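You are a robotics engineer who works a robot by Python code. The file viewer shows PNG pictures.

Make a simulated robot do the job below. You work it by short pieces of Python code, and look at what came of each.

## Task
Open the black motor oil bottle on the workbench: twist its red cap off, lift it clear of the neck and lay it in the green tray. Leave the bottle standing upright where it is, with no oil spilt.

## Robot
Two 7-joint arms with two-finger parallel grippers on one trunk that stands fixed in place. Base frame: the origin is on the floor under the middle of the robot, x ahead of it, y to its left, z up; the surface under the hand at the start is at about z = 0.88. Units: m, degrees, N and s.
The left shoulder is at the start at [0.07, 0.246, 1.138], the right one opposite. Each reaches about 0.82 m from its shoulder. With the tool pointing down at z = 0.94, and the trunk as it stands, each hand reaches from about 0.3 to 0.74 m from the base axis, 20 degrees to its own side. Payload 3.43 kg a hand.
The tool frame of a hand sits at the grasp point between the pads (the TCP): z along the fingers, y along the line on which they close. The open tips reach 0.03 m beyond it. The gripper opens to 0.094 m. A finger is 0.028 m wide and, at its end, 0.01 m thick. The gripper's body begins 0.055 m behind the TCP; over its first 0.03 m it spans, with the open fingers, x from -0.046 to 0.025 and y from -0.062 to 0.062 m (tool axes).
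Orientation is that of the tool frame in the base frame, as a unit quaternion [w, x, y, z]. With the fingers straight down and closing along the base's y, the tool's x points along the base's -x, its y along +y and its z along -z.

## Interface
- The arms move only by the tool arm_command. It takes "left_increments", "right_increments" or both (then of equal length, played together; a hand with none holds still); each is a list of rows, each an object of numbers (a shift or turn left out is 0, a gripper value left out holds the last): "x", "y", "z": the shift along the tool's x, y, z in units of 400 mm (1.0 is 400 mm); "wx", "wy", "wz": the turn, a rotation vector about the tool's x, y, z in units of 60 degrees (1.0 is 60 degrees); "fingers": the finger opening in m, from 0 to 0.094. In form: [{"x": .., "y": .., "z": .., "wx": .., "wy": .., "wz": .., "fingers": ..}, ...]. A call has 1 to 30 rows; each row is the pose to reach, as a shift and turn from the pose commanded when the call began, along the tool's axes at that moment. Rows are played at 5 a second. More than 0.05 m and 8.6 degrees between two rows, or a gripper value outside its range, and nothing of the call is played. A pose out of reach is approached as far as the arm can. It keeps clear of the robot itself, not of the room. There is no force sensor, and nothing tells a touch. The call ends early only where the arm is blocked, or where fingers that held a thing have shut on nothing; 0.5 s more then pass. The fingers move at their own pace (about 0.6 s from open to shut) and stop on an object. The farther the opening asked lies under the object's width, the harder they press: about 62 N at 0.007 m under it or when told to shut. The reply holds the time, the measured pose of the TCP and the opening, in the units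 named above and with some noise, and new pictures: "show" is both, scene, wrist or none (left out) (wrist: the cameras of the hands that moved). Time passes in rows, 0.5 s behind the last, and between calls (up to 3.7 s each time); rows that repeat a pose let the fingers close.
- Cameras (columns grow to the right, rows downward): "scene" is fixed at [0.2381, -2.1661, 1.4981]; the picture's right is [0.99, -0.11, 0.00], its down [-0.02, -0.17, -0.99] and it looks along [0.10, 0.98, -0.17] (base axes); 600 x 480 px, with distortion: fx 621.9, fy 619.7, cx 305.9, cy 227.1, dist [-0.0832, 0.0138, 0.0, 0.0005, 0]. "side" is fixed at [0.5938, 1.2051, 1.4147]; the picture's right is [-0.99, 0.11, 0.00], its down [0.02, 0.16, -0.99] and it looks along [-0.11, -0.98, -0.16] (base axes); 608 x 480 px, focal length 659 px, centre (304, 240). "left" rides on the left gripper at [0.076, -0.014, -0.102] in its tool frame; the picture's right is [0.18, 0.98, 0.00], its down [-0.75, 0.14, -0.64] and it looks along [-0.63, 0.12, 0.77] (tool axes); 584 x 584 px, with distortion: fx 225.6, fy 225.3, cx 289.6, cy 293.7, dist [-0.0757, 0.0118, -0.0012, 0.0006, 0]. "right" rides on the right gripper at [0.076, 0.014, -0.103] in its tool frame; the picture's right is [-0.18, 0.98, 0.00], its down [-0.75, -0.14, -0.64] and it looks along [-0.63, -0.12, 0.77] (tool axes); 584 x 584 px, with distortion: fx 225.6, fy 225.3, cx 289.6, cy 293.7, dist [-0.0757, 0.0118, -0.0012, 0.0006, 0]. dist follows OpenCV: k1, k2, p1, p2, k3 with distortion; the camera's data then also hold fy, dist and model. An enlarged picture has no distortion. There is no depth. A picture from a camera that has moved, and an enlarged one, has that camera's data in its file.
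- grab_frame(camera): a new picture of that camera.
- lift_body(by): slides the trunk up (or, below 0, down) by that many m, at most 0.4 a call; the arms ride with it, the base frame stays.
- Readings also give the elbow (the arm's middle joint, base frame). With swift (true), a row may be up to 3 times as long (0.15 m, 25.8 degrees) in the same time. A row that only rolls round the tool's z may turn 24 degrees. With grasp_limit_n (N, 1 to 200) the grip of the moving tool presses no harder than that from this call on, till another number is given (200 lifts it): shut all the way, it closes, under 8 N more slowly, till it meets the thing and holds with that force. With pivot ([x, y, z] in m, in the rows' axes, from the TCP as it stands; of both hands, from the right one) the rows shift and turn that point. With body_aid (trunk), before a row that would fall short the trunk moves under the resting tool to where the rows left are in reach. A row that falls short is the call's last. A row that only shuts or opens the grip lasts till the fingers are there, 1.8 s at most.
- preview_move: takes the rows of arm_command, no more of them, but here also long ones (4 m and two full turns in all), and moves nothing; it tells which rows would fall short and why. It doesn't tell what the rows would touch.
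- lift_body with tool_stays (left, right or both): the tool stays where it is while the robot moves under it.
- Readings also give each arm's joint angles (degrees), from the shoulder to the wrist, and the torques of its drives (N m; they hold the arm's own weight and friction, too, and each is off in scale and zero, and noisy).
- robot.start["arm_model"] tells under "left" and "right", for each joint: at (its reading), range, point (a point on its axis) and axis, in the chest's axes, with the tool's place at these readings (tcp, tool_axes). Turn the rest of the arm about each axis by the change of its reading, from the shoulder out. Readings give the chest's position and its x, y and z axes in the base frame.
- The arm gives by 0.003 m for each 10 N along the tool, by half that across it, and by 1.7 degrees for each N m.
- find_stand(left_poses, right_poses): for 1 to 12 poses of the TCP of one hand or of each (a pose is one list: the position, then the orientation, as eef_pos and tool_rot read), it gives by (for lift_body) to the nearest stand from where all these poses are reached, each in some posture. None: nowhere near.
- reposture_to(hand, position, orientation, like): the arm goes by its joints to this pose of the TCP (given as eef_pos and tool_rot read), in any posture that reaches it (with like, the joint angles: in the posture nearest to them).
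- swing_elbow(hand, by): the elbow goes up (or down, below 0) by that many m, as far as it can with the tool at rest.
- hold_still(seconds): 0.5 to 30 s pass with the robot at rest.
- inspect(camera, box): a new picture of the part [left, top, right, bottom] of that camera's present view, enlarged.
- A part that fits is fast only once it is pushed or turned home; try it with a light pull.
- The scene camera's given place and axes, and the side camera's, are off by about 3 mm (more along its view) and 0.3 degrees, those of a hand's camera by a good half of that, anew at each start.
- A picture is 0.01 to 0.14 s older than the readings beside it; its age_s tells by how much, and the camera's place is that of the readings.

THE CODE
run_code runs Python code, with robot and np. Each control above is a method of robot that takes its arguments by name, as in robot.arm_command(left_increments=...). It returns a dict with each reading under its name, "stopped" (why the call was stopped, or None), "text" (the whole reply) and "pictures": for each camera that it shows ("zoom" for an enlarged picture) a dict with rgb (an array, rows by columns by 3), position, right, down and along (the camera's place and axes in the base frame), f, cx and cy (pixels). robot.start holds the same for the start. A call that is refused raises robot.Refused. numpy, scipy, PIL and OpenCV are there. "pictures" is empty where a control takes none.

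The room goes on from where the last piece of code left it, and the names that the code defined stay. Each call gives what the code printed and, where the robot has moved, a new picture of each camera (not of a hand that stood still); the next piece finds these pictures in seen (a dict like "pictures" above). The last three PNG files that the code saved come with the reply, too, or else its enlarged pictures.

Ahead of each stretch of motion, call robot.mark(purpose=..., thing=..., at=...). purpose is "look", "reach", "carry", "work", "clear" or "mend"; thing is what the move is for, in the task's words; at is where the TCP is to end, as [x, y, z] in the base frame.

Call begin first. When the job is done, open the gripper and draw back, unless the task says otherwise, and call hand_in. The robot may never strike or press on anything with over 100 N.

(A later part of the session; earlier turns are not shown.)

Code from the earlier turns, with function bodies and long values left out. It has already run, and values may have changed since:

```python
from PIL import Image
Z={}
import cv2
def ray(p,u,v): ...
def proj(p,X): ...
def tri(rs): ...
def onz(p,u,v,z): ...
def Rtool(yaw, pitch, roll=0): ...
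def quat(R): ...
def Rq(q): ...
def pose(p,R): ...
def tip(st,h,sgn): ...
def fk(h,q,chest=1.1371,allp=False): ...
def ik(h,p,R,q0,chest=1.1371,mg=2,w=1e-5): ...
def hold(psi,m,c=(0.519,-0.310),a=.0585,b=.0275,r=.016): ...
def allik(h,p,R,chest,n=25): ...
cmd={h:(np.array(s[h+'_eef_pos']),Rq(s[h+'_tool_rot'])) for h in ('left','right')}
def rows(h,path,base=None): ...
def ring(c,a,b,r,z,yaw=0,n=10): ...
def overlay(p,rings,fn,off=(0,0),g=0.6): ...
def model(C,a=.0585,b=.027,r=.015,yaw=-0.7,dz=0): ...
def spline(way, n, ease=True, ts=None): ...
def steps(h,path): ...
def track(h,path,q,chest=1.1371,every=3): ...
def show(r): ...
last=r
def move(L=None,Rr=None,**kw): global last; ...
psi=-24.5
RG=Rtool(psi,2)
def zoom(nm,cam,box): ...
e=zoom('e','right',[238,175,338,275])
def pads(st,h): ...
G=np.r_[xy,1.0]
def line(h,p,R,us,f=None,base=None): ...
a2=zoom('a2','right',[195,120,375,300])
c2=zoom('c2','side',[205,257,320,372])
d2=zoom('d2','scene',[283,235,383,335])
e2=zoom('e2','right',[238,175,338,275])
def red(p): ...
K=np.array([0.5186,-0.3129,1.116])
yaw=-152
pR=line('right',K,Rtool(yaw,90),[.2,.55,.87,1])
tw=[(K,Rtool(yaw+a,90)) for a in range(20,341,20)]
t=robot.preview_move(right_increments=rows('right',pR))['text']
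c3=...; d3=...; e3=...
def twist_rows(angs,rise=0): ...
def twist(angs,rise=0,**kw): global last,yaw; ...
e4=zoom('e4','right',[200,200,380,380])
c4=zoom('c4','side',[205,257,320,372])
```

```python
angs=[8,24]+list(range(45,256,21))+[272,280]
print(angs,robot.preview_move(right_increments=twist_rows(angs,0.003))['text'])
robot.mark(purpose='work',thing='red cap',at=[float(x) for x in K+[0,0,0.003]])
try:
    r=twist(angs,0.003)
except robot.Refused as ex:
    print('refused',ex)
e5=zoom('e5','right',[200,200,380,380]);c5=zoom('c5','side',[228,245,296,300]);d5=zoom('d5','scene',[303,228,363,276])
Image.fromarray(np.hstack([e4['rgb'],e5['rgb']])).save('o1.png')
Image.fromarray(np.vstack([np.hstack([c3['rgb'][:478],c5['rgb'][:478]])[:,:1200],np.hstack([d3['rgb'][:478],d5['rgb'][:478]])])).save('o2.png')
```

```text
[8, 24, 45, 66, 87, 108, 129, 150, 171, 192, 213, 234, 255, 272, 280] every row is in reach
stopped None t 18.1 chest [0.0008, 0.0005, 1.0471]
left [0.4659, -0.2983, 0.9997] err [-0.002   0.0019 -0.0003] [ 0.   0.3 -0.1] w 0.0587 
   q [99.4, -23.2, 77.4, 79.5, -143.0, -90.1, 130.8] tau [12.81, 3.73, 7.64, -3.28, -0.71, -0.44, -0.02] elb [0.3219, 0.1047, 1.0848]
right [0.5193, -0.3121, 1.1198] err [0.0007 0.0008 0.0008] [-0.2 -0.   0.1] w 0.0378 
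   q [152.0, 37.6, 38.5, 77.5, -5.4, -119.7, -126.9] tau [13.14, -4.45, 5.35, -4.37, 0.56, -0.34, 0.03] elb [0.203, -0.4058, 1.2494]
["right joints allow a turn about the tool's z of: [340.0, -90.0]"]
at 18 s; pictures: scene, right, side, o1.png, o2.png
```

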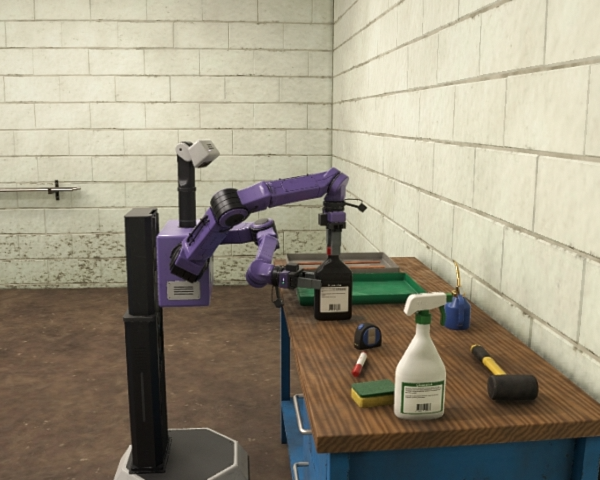

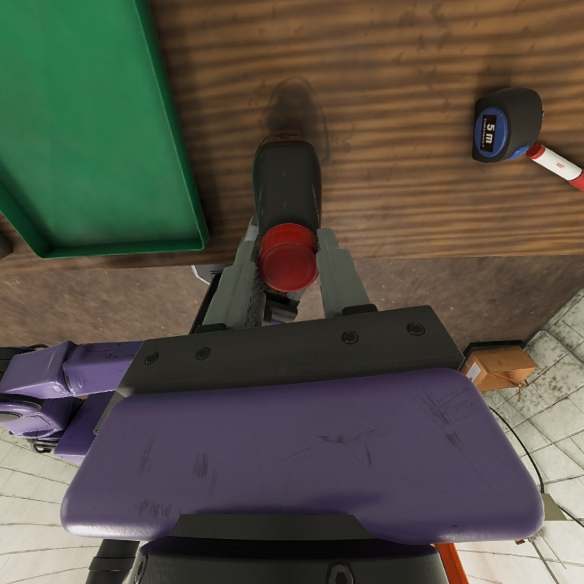

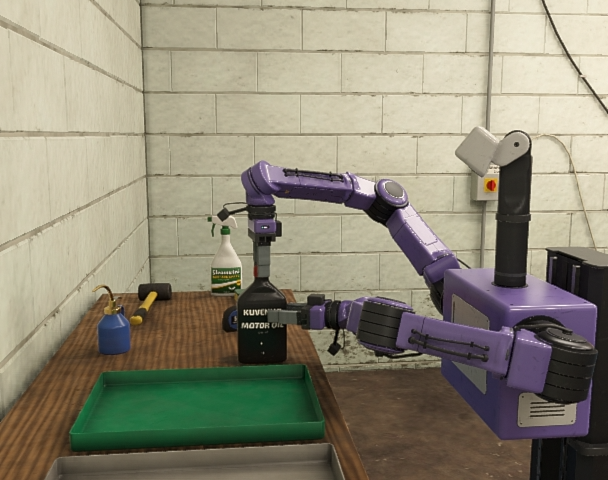

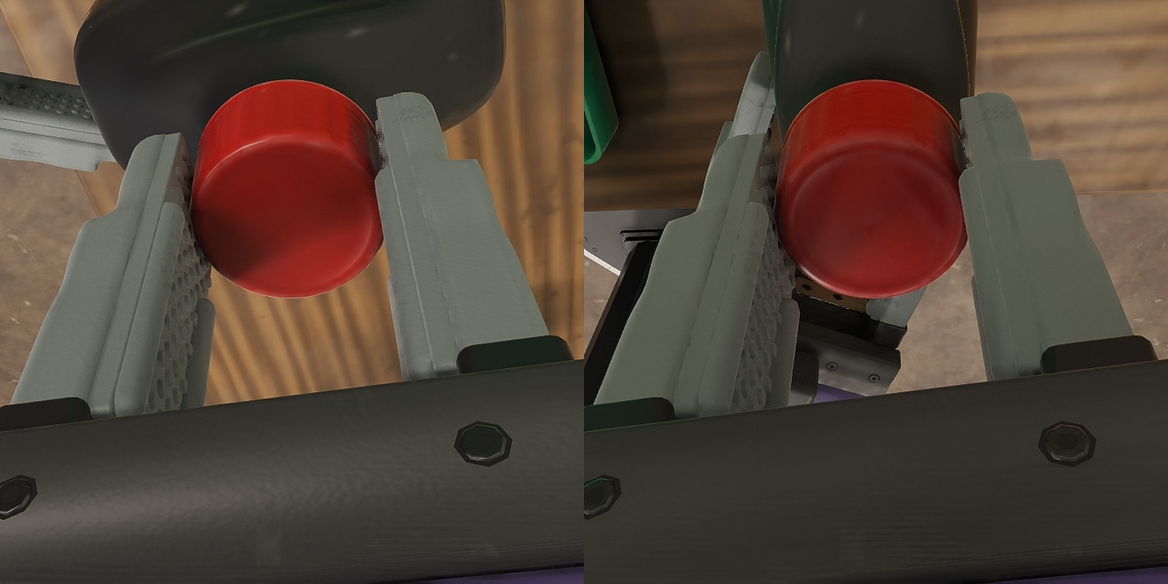

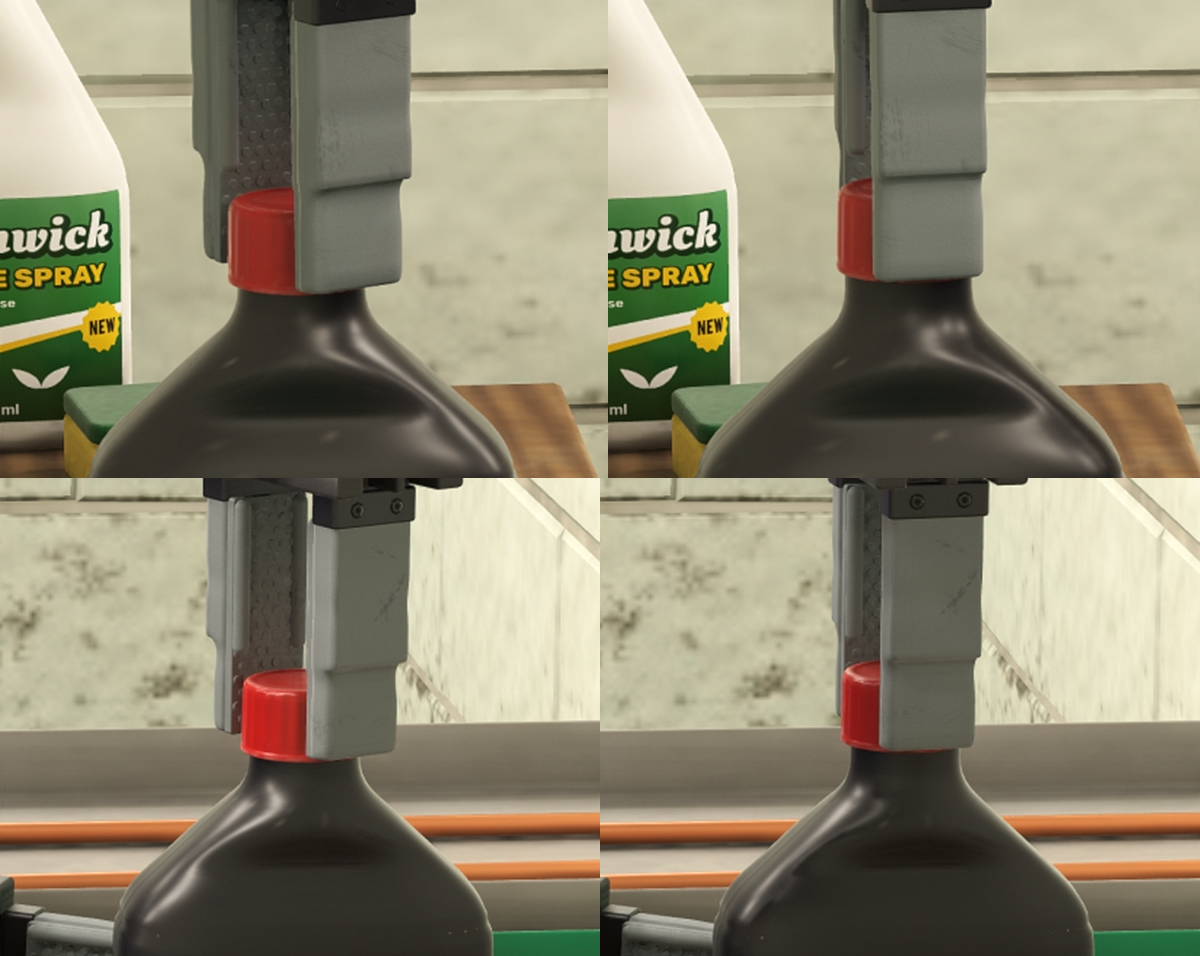

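```python
angs=[10,28,48,66,75];rs=[0.0001,0.0003,0.0008,0.002,0.004]
rw=[dict(wz=-a/60.,z=-z/0.4) for a,z in zip(angs,rs)]
t=robot.preview_move(right_increments=rw)['text'];print(t)
if 'every row' in t:
    robot.mark(purpose='work',thing='red cap',at=[float(x) for x in cmd['right'][0]+[0,0,0.004]])
    r=robot.arm_command(right_increments=rw)
    yaw+=angs[-1];cmd['right']=(cmd['right'][0]+[0,0,rs[-1]],Rtool(yaw,90));show(r);last=r;print(r['text'].split('\n')[-1])
    c6=zoom('c6','side',[228,245,296,300]);d6=zoom('d6','scene',[303,228,363,276])
    Image.fromarray(np.vstack([np.hstack([c5['rgb'][:478,:600],c6['rgb'][:478,:600]]),np.hstack([d5['rgb'][:478],d6['rgb'][:478]])])).save('o2.png')
```

```text
every row is in reach
Traceback (most recent call last):
  File "code19", line 7, in <module>
    r=robot.arm_command(right_increments=rw)
Refused: row 5 steps farther than a row can; nothing moved
at 18 s; pictures: scene, side
```

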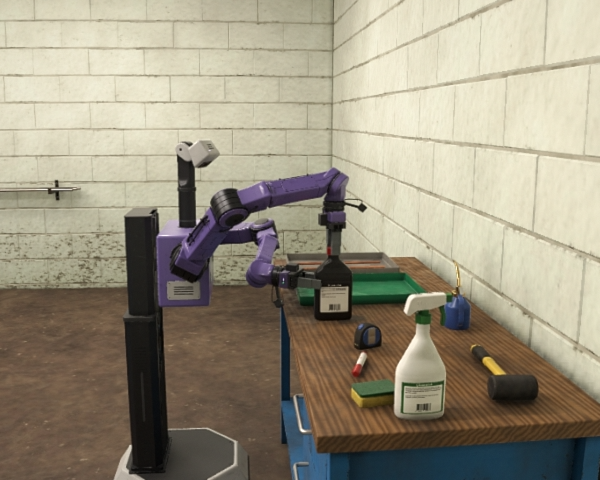

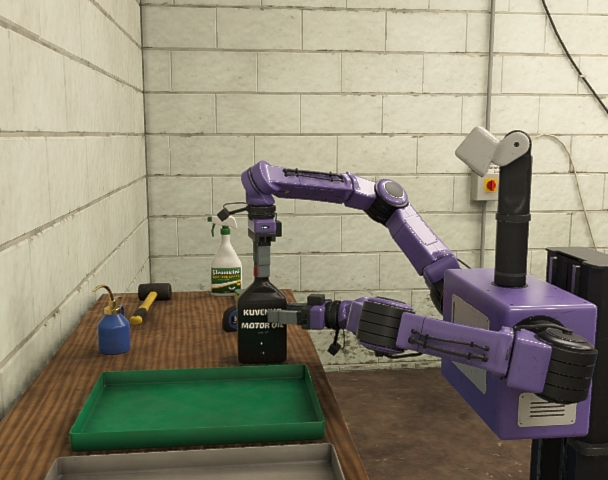

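```python
angs=[10,29,49,67,75];rs=[0.0001,0.0003,0.0007,0.0015,0.004]
rw=[dict(wz=-a/60.,z=-z/0.4) for a,z in zip(angs,rs)]
robot.mark(purpose='work',thing='red cap',at=[float(x) for x in cmd['right'][0]+[0,0,0.004]])
r=robot.arm_command(right_increments=rw)
yaw+=angs[-1];cmd['right']=(cmd['right'][0]+[0,0,rs[-1]],Rtool(yaw,90));show(r);last=r;print([l for l in r['text'].split('\n') if 'allow' in l])
c6=zoom('c6','side',[228,245,296,300]);d6=zoom('d6','scene',[303,228,363,276])
Image.fromarray(np.vstack([np.hstack([c5['rgb'][:478,:600],c6['rgb'][:478,:600]]),np.hstack([d5['rgb'][:478],d6['rgb'][:478]])])).save('o2.png')
```

```text
stopped None t 19.7 chest [0.0006, 0.0005, 1.0468]
left [0.4659, -0.2984, 0.9997] err [-0.002   0.0018 -0.0003] [ 0.   0.2 -0.1] w 0.0583 
   q [99.4, -23.2, 77.5, 79.4, -142.9, -90.2, 130.8] tau [12.8, 3.23, 7.92, -3.2, -0.68, -0.43, -0.09] elb [0.3209, 0.1055, 1.0795]
right [0.5192, -0.3129, 1.124] err [0.0006 0.     0.001 ] [-0.2 -0.1  0. ] w 0.0378 
   q [129.0, 48.1, 77.4, 76.9, -9.2, -146.8, -173.7] tau [14.88, -4.74, 6.07, -2.05, 0.64, 0.08, 0.08] elb [0.2409, -0.4406, 1.1778]
["right joints allow a turn about the tool's z of: [360.0, -10.0]"]
at 20 s; pictures: scene, right, side, o2.png
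```

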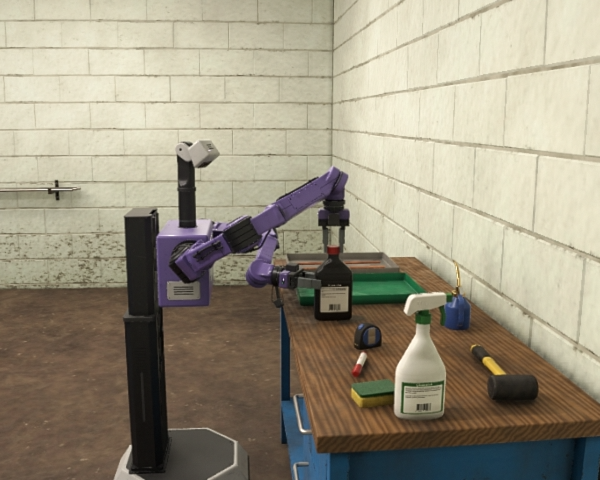

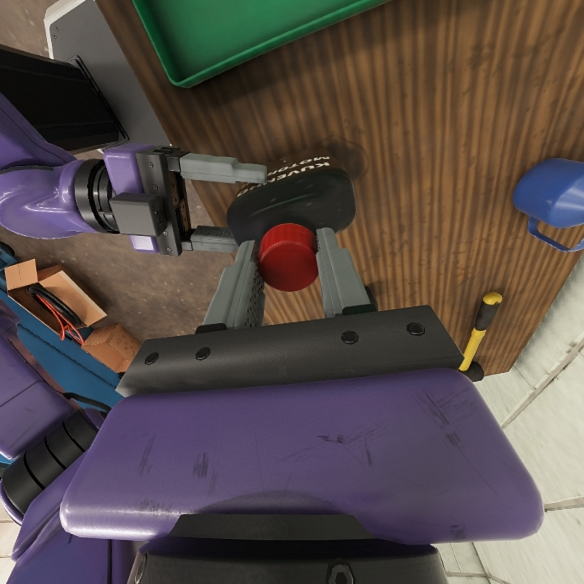

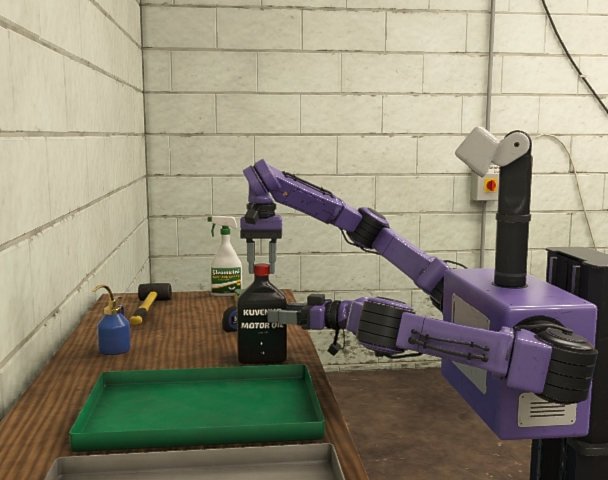

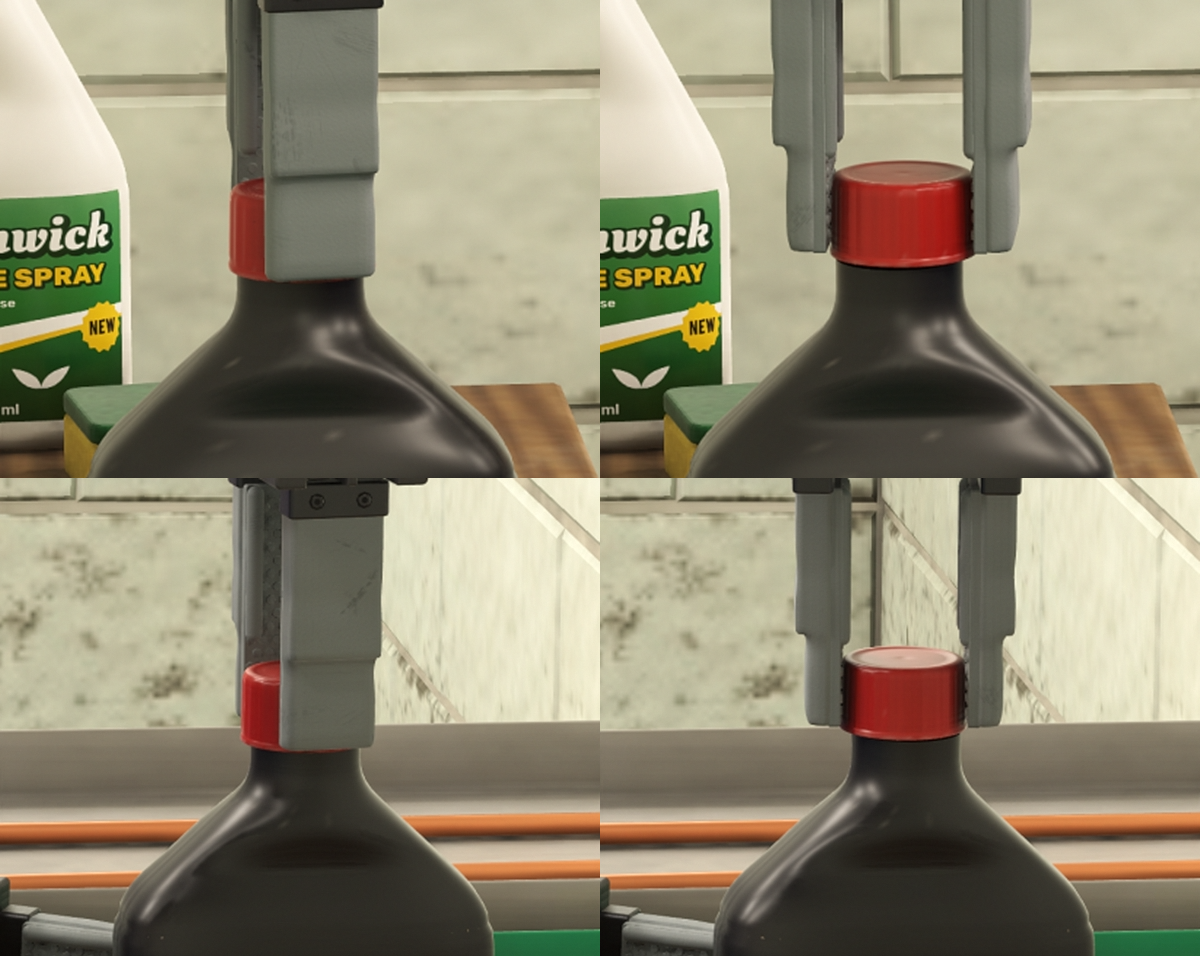

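```python
T=cmd['right'][0]+[0,0,0.038]
pR=line('right',T,Rtool(yaw,90),[.1,.3,.58,.85,1])
t=robot.preview_move(right_increments=rows('right',pR))['text'];print(t)
if 'every row' in t:
    robot.mark(purpose='carry',thing='red cap',at=[float(x) for x in T])
    r=move(None,pR)
    c7=zoom('c7','side',[205,235,335,372]);d7=zoom('d7','scene',[303,220,363,276])
    Image.fromarray(np.hstack([c7['rgb'][:478],d7['rgb'][:478]])).save('o2.png')
```

```text
every row is in reach
stopped None t 21.3 chest [0.0004, 0.0003, 1.0468]
left [0.4665, -0.2984, 0.9998] err [-0.0014  0.0018 -0.0002] [0.  0.2 0.1] w 0.0584 
   q [99.5, -23.1, 77.4, 79.4, -143.0, -89.9, 130.7] tau [13.54, 4.04, 8.11, -2.58, -0.68, -0.55, -0.02] elb [0.323, 0.1092, 1.0837]
right [0.5188, -0.3133, 1.162] err [ 0.0002 -0.0004  0.001 ] [-0.1  0.1 -0.1] w 0.0378 
   q [134.6, 43.4, 72.8, 70.0, -1.0, -152.1, -172.2] tau [14.76, -3.66, 5.44, -2.21, 0.2, -0.15, 0.09] elb [0.2409, -0.4276, 1.206]
["right joints allow a turn about the tool's z of: [360.0, -10.0]"]
at 21 s; pictures: scene, right, side, o2.png
```

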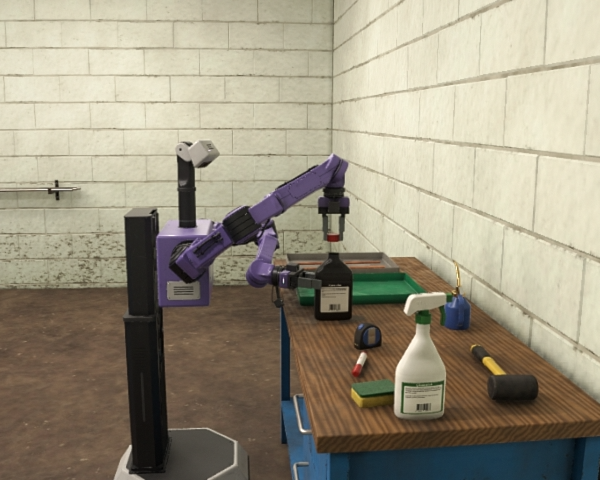

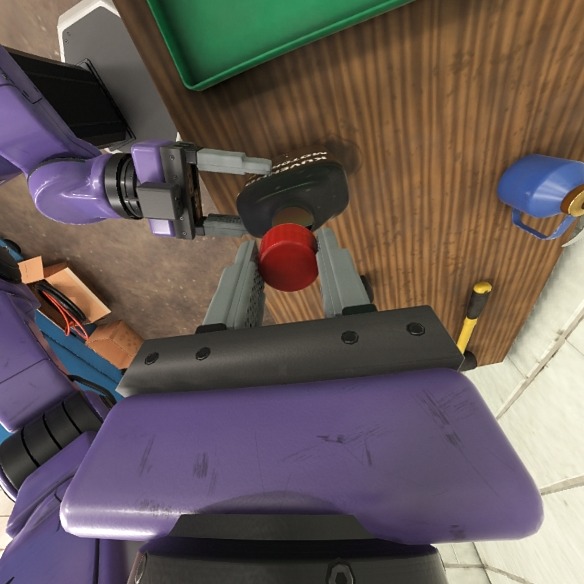

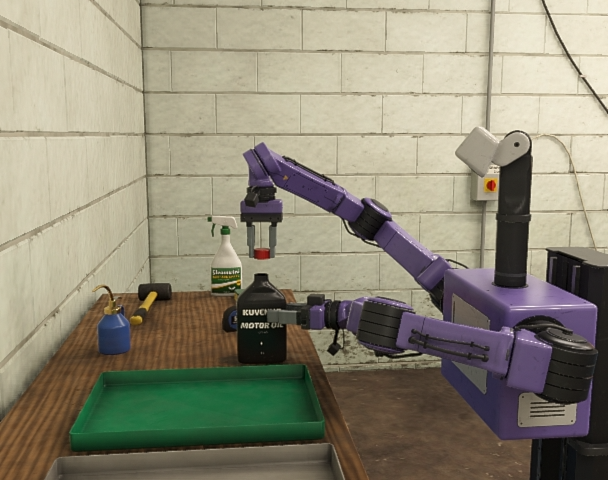

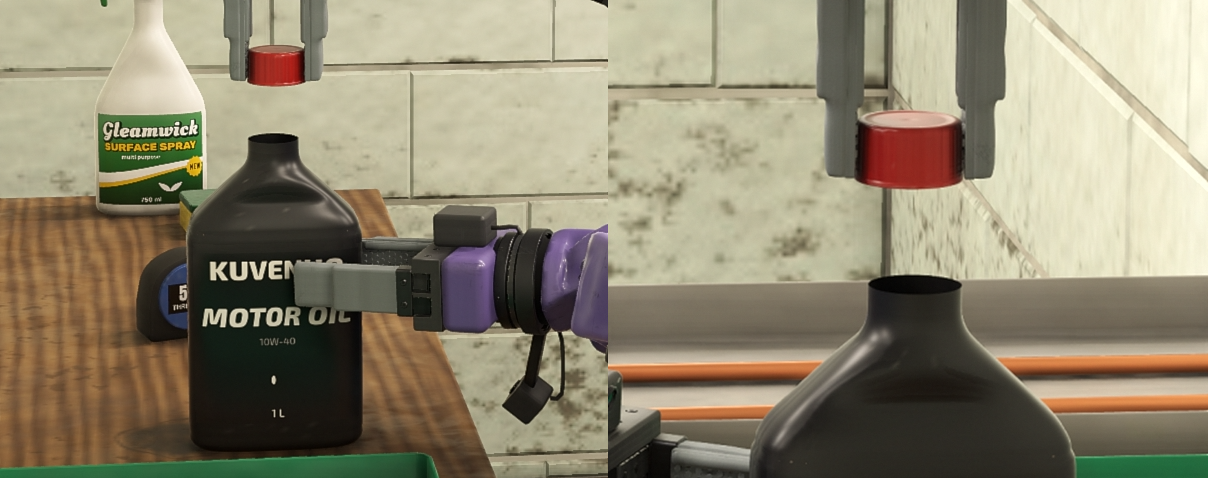

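```python
back=G-0.065*RG[:,2]+[0,0,0.004]
pL=spline([[*G,psi,2,0],[*(G-0.035*RG[:,2]),psi,2,0],[*back,psi-1,3,0],[.385,-.19,1.025,-32,10,0],[.395,-.03,1.05,-40,22,0],[.43,.13,1.07,-42,35,0]],18)
P0=cmd['right'][0]
pR=spline([[*P0,yaw,90,0],[.55,-.20,1.15,yaw-50,90,0],[.575,-.09,1.09,yaw-95,90,0],[.58,-.06,1.01,yaw-115,90,0]],18)
print(steps('left',pL),steps('right',pR))
q=track('left',pL,np.array(last['left_joint angles']),1.047,2)
q=track('right',pR+[(np.array([.58,-.06,.917]),pR[-1][1])],np.array(last['right_joint angles']),1.047,3)
for p,R in pL[:8]: print((p+R@[0,-.047,.03]).round(3),(p+R@[0,.047,.03]).round(3))
print(robot.preview_move(left_increments=rows('left',[(G,RG,0.094)]+pL+[pL[-1]]),right_increments=rows('right',[cmd['right']]+pR+[(np.array([.58,-.06,.917]),pR[-1][1])]))['text'])
```

```text
(np.float64(0.0328), np.float64(3.51)) (np.float64(0.0298), np.float64(7.01))
0 [ 0.4574 -0.2951  1.0001] [  90.  -21.   84.   82. -151.  -93.  124.] 0.0007 elb [0.33 0.12 1.04] cam [ 0.354 -0.248  0.907]
2 [ 0.4094 -0.2737  1.0061] [  87.  -18.   86.   94. -147. -104.  125.] 0.0 elb [0.34 0.13 1.03] cam [ 0.306 -0.224  0.915]
4 [ 0.3865 -0.2237  1.0186] [  87.   -8.   91.  110. -141. -107.  122.] 0.0 elb [0.35 0.18 1.03] cam [ 0.281 -0.164  0.936]
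6 [ 0.385  -0.1603  1.0303] [  88.    7.   95.  125. -134. -103.  116.] 0.0001 elb [0.36 0.25 1.04] cam [ 0.279 -0.089  0.959]
8 [ 0.3872 -0.1018  1.0398] [  89.   21.  100.  135. -126.  -95.  108.] 0.0001 elb [0.35 0.32 1.05] cam [ 0.281 -0.021  0.978]
10 [ 0.3927 -0.046   1.0478] [  90.   35.  105.  141. -118.  -86.   97.] 0.0001 elb [0.32 0.39 1.05] cam [0.287 0.041 0.996]
12 [0.4021 0.0099 1.0552] [  90.   48.  111.  142. -104.  -78.   83.] 0.0077 elb [0.28 0.44 1.06] cam [0.296 0.102 1.014]
14 [0.4145 0.0668 1.0623] [ 90.  62. 116. 142. -90. -72.  67.] 0.0046 elb [0.23 0.49 1.06] cam [0.307 0.162 1.033]
16 [0.4271 0.1185 1.0686] [ 89.  72. 119. 140. -77. -70.  52.] 0.0001 elb [0.19 0.51 1.06] cam [0.319 0.216 1.05 ]
17 [0.43 0.13 1.07] [ 89.  73. 120. 139. -74. -70.  49.] 0.0 elb [0.18 0.52 1.06] cam [0.322 0.228 1.054]
0 [ 0.5203 -0.307   1.1605] [ 134.   43.   73.   70.   -1. -151. -170.] 0.0 elb [ 0.24 -0.42  1.2 ] cam [ 0.537 -0.211  1.271]
3 [ 0.5325 -0.2649  1.157 ] [ 135.   37.   69.   68.   -3. -143. -155.] 0.0 elb [ 0.25 -0.4   1.22] cam [ 0.58  -0.18   1.267]
6 [ 0.5458 -0.2163  1.152 ] [ 136.   29.   64.   64.   -3. -135. -138.] 0.0 elb [ 0.26 -0.36  1.23] cam [ 0.621 -0.155  1.262]
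9 [ 0.5593 -0.1619  1.1432] [ 136.   19.   59.   59.   -1. -129. -120.] 0.0 elb [ 0.28 -0.32  1.24] cam [ 0.651 -0.131  1.253]
12 [ 0.5711 -0.1093  1.1152] [ 135.   11.   54.   56.    0. -121. -102.] 0.0 elb [ 0.29 -0.28  1.24] cam [ 0.668 -0.114  1.225]
15 [ 0.5782 -0.0715  1.0464] [ 132.    6.   48.   60.   -3. -106.  -87.] 0.0 elb [ 0.3  -0.26  1.23] cam [ 0.667 -0.11   1.156]
18 [ 0.58  -0.06   0.917] [125.   5.  43.  70. -15. -84. -84.] 0.0001 elb [ 0.32 -0.25  1.2 ] cam [ 0.662 -0.111  1.027]
[ 0.465 -0.35   0.999] [ 0.504 -0.265  0.999]
[ 0.444 -0.341  1.   ] [ 0.483 -0.255  1.   ]
[ 0.416 -0.329  1.005] [ 0.457 -0.244  1.005]
[ 0.398 -0.308  1.01 ] [ 0.441 -0.225  1.01 ]
[ 0.389 -0.279  1.015] [ 0.436 -0.197  1.015]
[ 0.385 -0.247  1.02 ] [ 0.435 -0.167  1.02 ]
[ 0.383 -0.216  1.024] [ 0.436 -0.138  1.024]
[ 0.382 -0.186  1.028] [ 0.437 -0.109  1.028]
every row is in reach
at 21 s; pictures: scene, side
```

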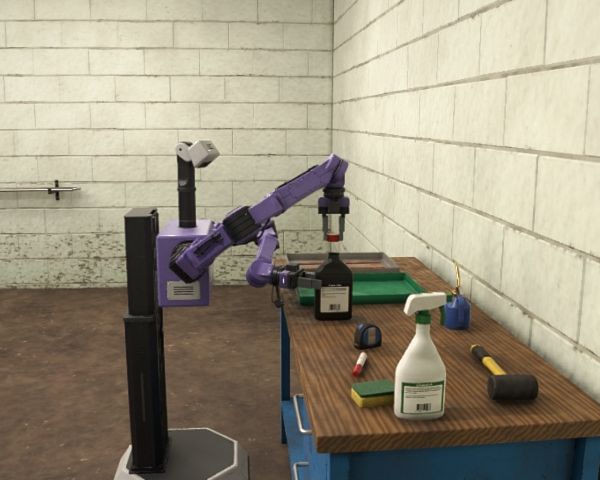

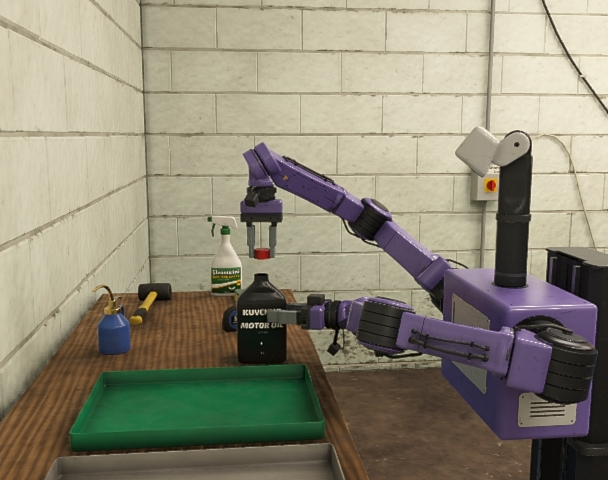

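```python
pR=spline([[*P0,yaw,90,0],[.548,-.20,1.148,yaw-42,90,0],[.57,-.095,1.075,yaw-84,90,0],[.575,-.065,.965,yaw-105,90,0]],16)
print(steps('right',pR))
t=robot.preview_move(right_increments=rows('right',pR+[(np.array([.575,-.065,.915]),pR[-1][1])]))['text'];print(t)
if 'every row' in t:
    robot.mark(purpose='carry',thing='red cap',at=[.575,-.065,.917])
    r=move(None,pR);yaw-=105
    c8=zoom('c8','side',[130,335,345,465]);d8=zoom('d8','scene',[285,245,405,325])
    Image.fromarray(np.hstack([c8['rgb'][:478],d8['rgb'][:478]])).save('o2.png')
```

```text
(np.float64(0.0373), np.float64(7.55))
every row is in reach
stopped None t 24.9 chest [0.0006, 0.0005, 1.0467]
left [0.4666, -0.2985, 0.9997] err [-0.0013  0.0017 -0.0003] [ 0.1  0.2 -0.2] w 0.0585 
   q [99.5, -23.1, 77.4, 79.4, -143.0, -89.9, 130.6] tau [12.99, 2.99, 7.84, -3.03, -0.78, -0.5, 0.03] elb [0.3229, 0.1069, 1.0847]
right [0.5738, -0.0657, 0.9649] err [-0.0012 -0.0007 -0.0001] [-0.1  0.1 -0. ] w 0.0378 
   q [127.6, 8.6, 48.3, 69.7, -14.4, -92.3, -89.5] tau [17.79, 1.9, 4.08, -5.1, 0.03, -0.02, 0.09] elb [0.3115, -0.2684, 1.2078]
["right joints allow a turn about the tool's z of: [180.0, -110.0]"]
at 25 s; pictures: scene, right, side, o2.png
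```

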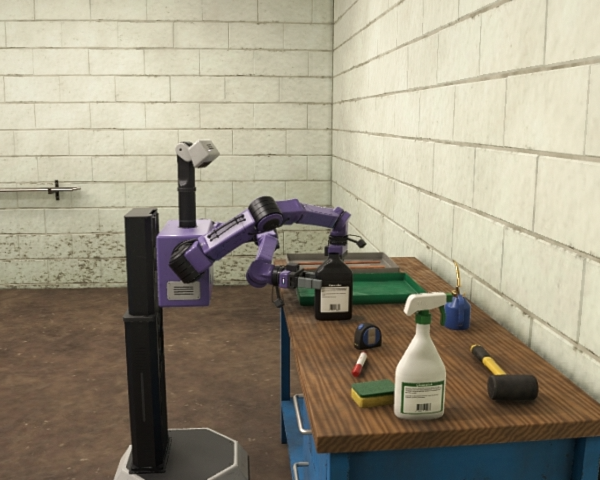

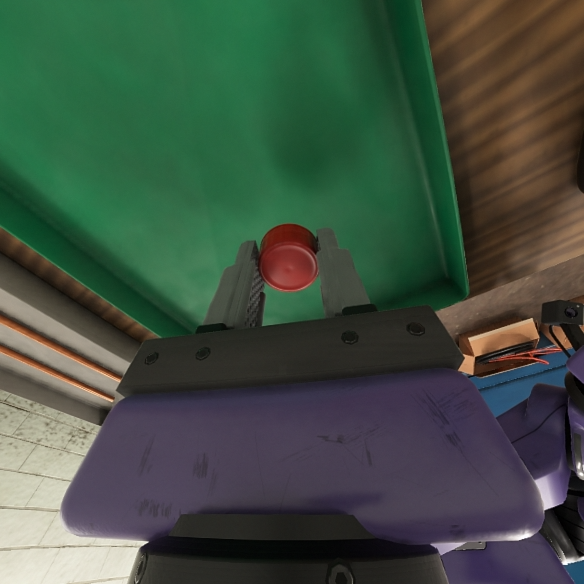

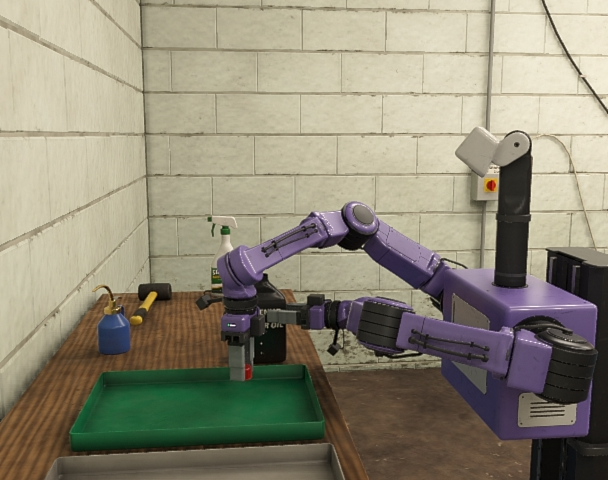

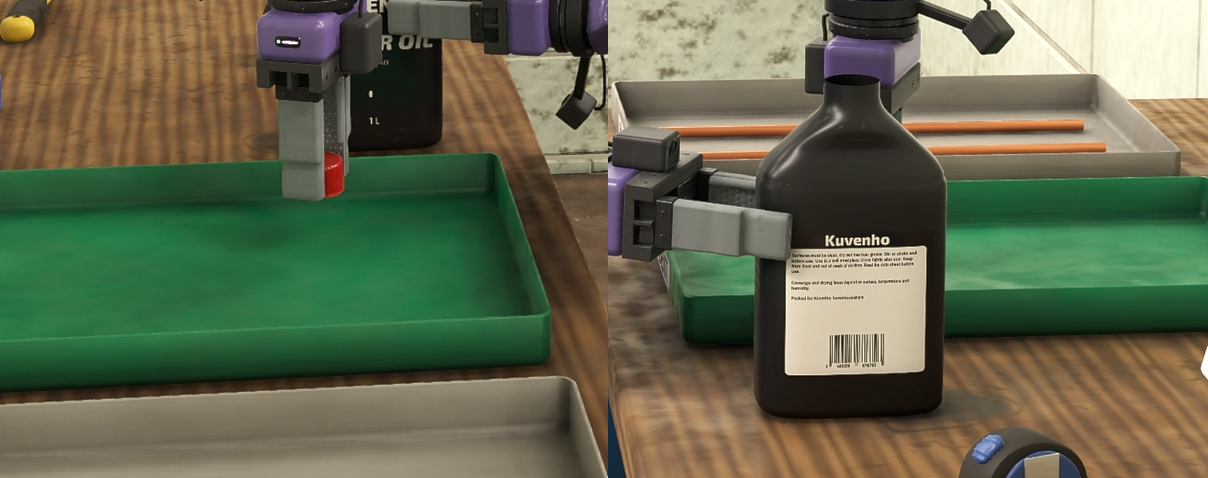

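```python
def ony(p,u,v,y):
    o,d=ray(p,u,v);return o+d*(y-o[1])/d[1]
k=17.3/2752.3
X,er=tri([ray(c8,498+k*c8['f'],154),ray(Z['z6'],72,92),ray(seen['right'],468,297)]);print(X,er)
fl=ony(c8,485+k*c8['f'],191,X[1]);print('floor',fl,'bench',ony(c2,305+17.3,446,-0.289))
zf=float(np.clip(fl[2],0.880,0.884))
D=np.array([.575,-.065,zf+0.0325])
robot.mark(purpose='carry',thing='red cap',at=[float(x) for x in D])
r=move(None,line('right',D,Rtool(yaw,90),[.25,.6,.83,.95,1]))
c9=zoom('c9','side',[195,355,295,430]);e9=zoom('e9','right',[200,180,380,360])
Image.fromarray(np.hstack([c9['rgb'][:478],e9['rgb'][:478]])).save('o2.png')
```

```text
[ 0.4311 -0.179   0.9128] [0.0013, 0.0018, 0.001]
floor [ 0.44   -0.179   0.8827] bench [ 0.52   -0.289   0.8788]
stopped None t 26.4 chest [0.0006, 0.0005, 1.0467]
left [0.4666, -0.2985, 0.9998] err [-0.0013  0.0017 -0.0002] [0.1 0.1 0. ] w 0.0585 
   q [99.5, -23.1, 77.4, 79.4, -142.9, -89.9, 130.6] tau [13.17, 3.21, 8.14, -2.84, -0.74, -0.47, 0.02] elb [0.3229, 0.1069, 1.0847]
right [0.5748, -0.0645, 0.9169] err [-0.0002  0.0005  0.0017] [-0.1  0.1  0.1] w 0.0378 
   q [124.0, 8.4, 46.4, 72.1, -19.2, -85.0, -91.3] tau [17.77, 2.45, 4.22, -4.79, 0.07, -0.03, 0.09] elb [0.3206, -0.2688, 1.1929]
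["right joints allow a turn about the tool's z of: [180.0, -100.0]"]
at 26 s; pictures: scene, right, side, o2.png
```

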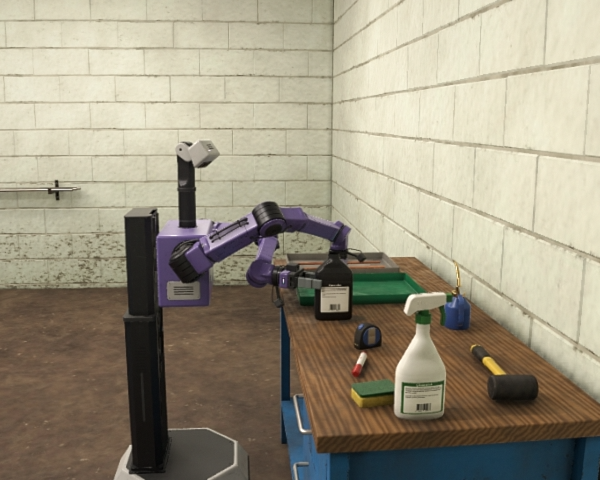

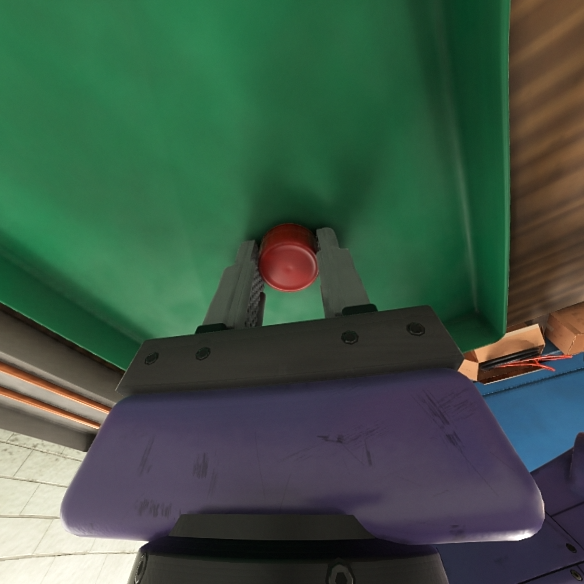

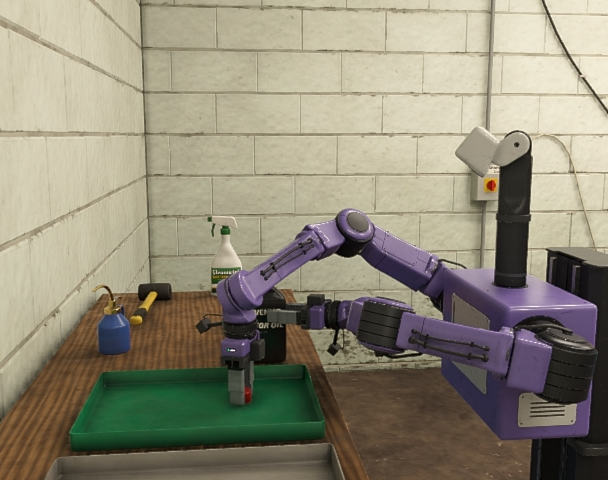

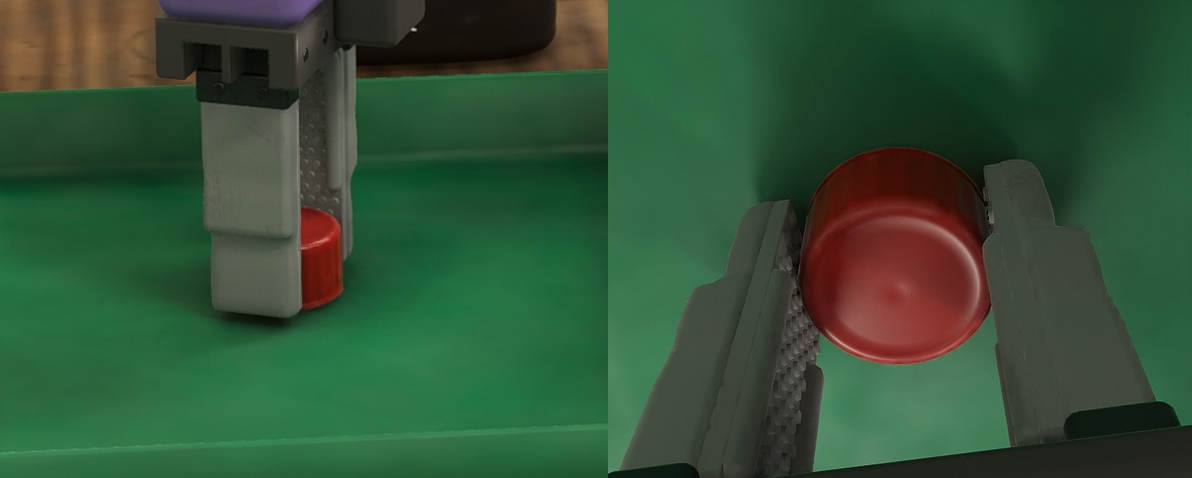

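```python
pL=spline([[*G,psi,2,0],[*(G-0.035*RG[:,2]),psi,2,0],[*back,psi-1,3,0],[.382,-.22,1.02,-32,8,0]],8)
U=D+[0,0,0.15]
pR=line('right',U,Rtool(yaw,90),[.06,.19,.34,.5,.66,.81,.94,1])
L=[(G,RG,0.094)]+pL;Rr=[(D,Rtool(yaw,90),0.08)]+pR
print(steps('left',L),steps('right',Rr))
t=robot.preview_move(left_increments=rows('left',L),right_increments=rows('right',Rr))['text'];print(t)
if 'every row' in t:
    robot.mark(purpose='clear',thing='red cap and black motor oil bottle',at=[float(x) for x in U])
    r=move(L,Rr)
    c10=zoom('c10','side',[150,255,350,440]);d10=zoom('d10','scene',[283,235,383,335])
    Image.fromarray(c10['rgb']).save('o1.png')
    Image.fromarray(np.hstack([Z['z1']['rgb'],d10['rgb']])).save('o2.png')
```

```text
(np.float64(0.0201), np.float64(2.69)) (np.float64(0.024), np.float64(0.0))
every row is in reach
stopped None t 29.3 chest [0.0012, 0.0004, 1.0471]
left [0.3802, -0.2186, 1.0209] err [-0.0018  0.0014  0.0009] [-0.   0.  -0.3] w 0.0938 
   q [100.7, -5.8, 85.4, 113.3, -133.4, -102.0, 130.5] tau [12.07, 2.42, 8.92, -1.13, -0.7, -0.55, 0.06] elb [0.3498, 0.188, 1.0974]
right [0.5755, -0.0649, 1.0671] err [0.0005 0.0001 0.0019] [0.  0.1 0.1] w 0.0797 
   q [132.5, 5.2, 50.6, 57.0, -1.5, -110.7, -85.6] tau [16.6, 2.37, 3.49, -5.82, 0.18, -0.18, 0.1] elb [0.2985, -0.2491, 1.2296]
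["left joints allow a turn about the tool's z of: [130.0, -80.0]", "right joints allow a turn about the tool's z of: [190.0, -130.0]"]
at 29 s; pictures: scene, right, left, side, o1.png, o2.png
```

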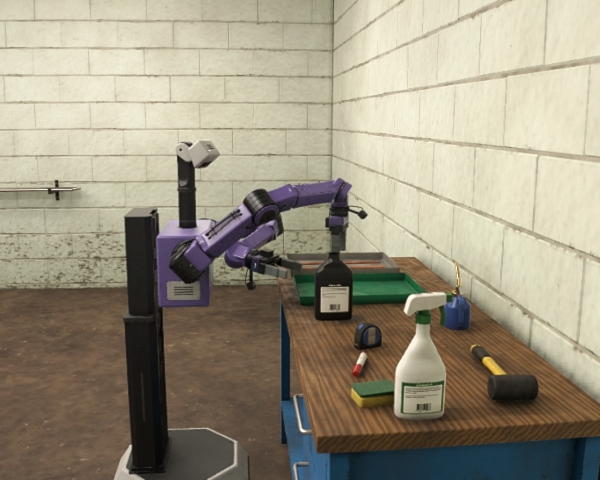

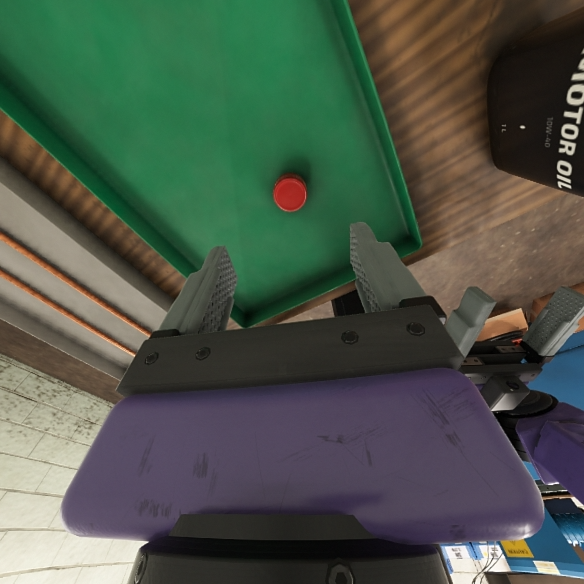

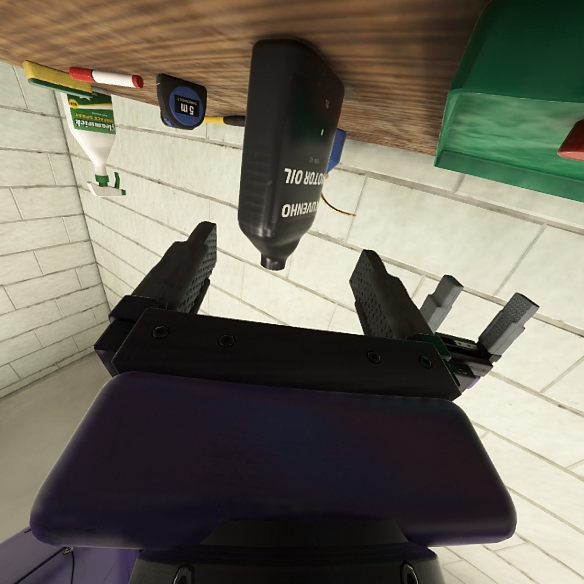

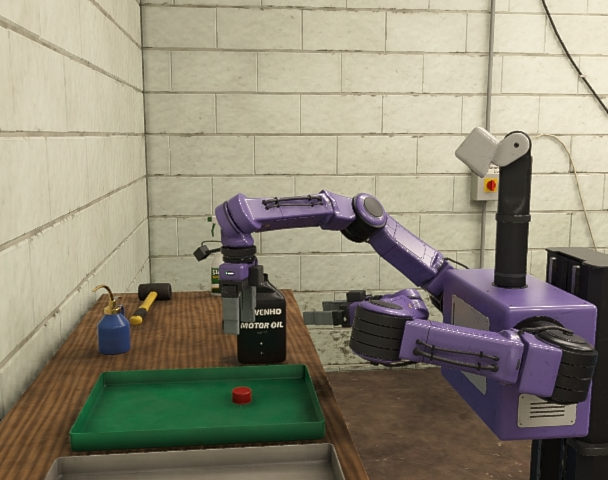

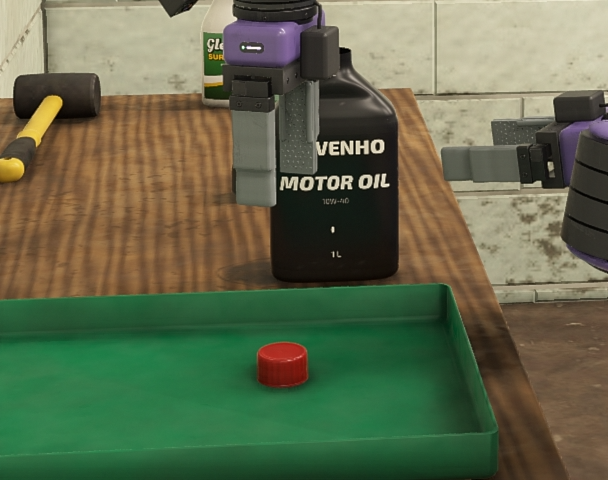

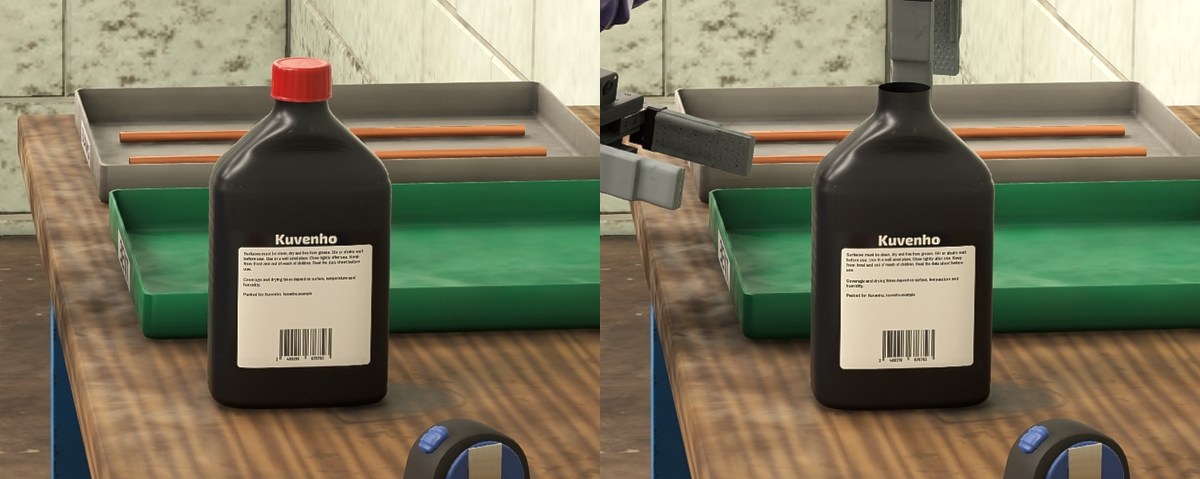

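Request:
hand_in()

```text
Handed in.
```

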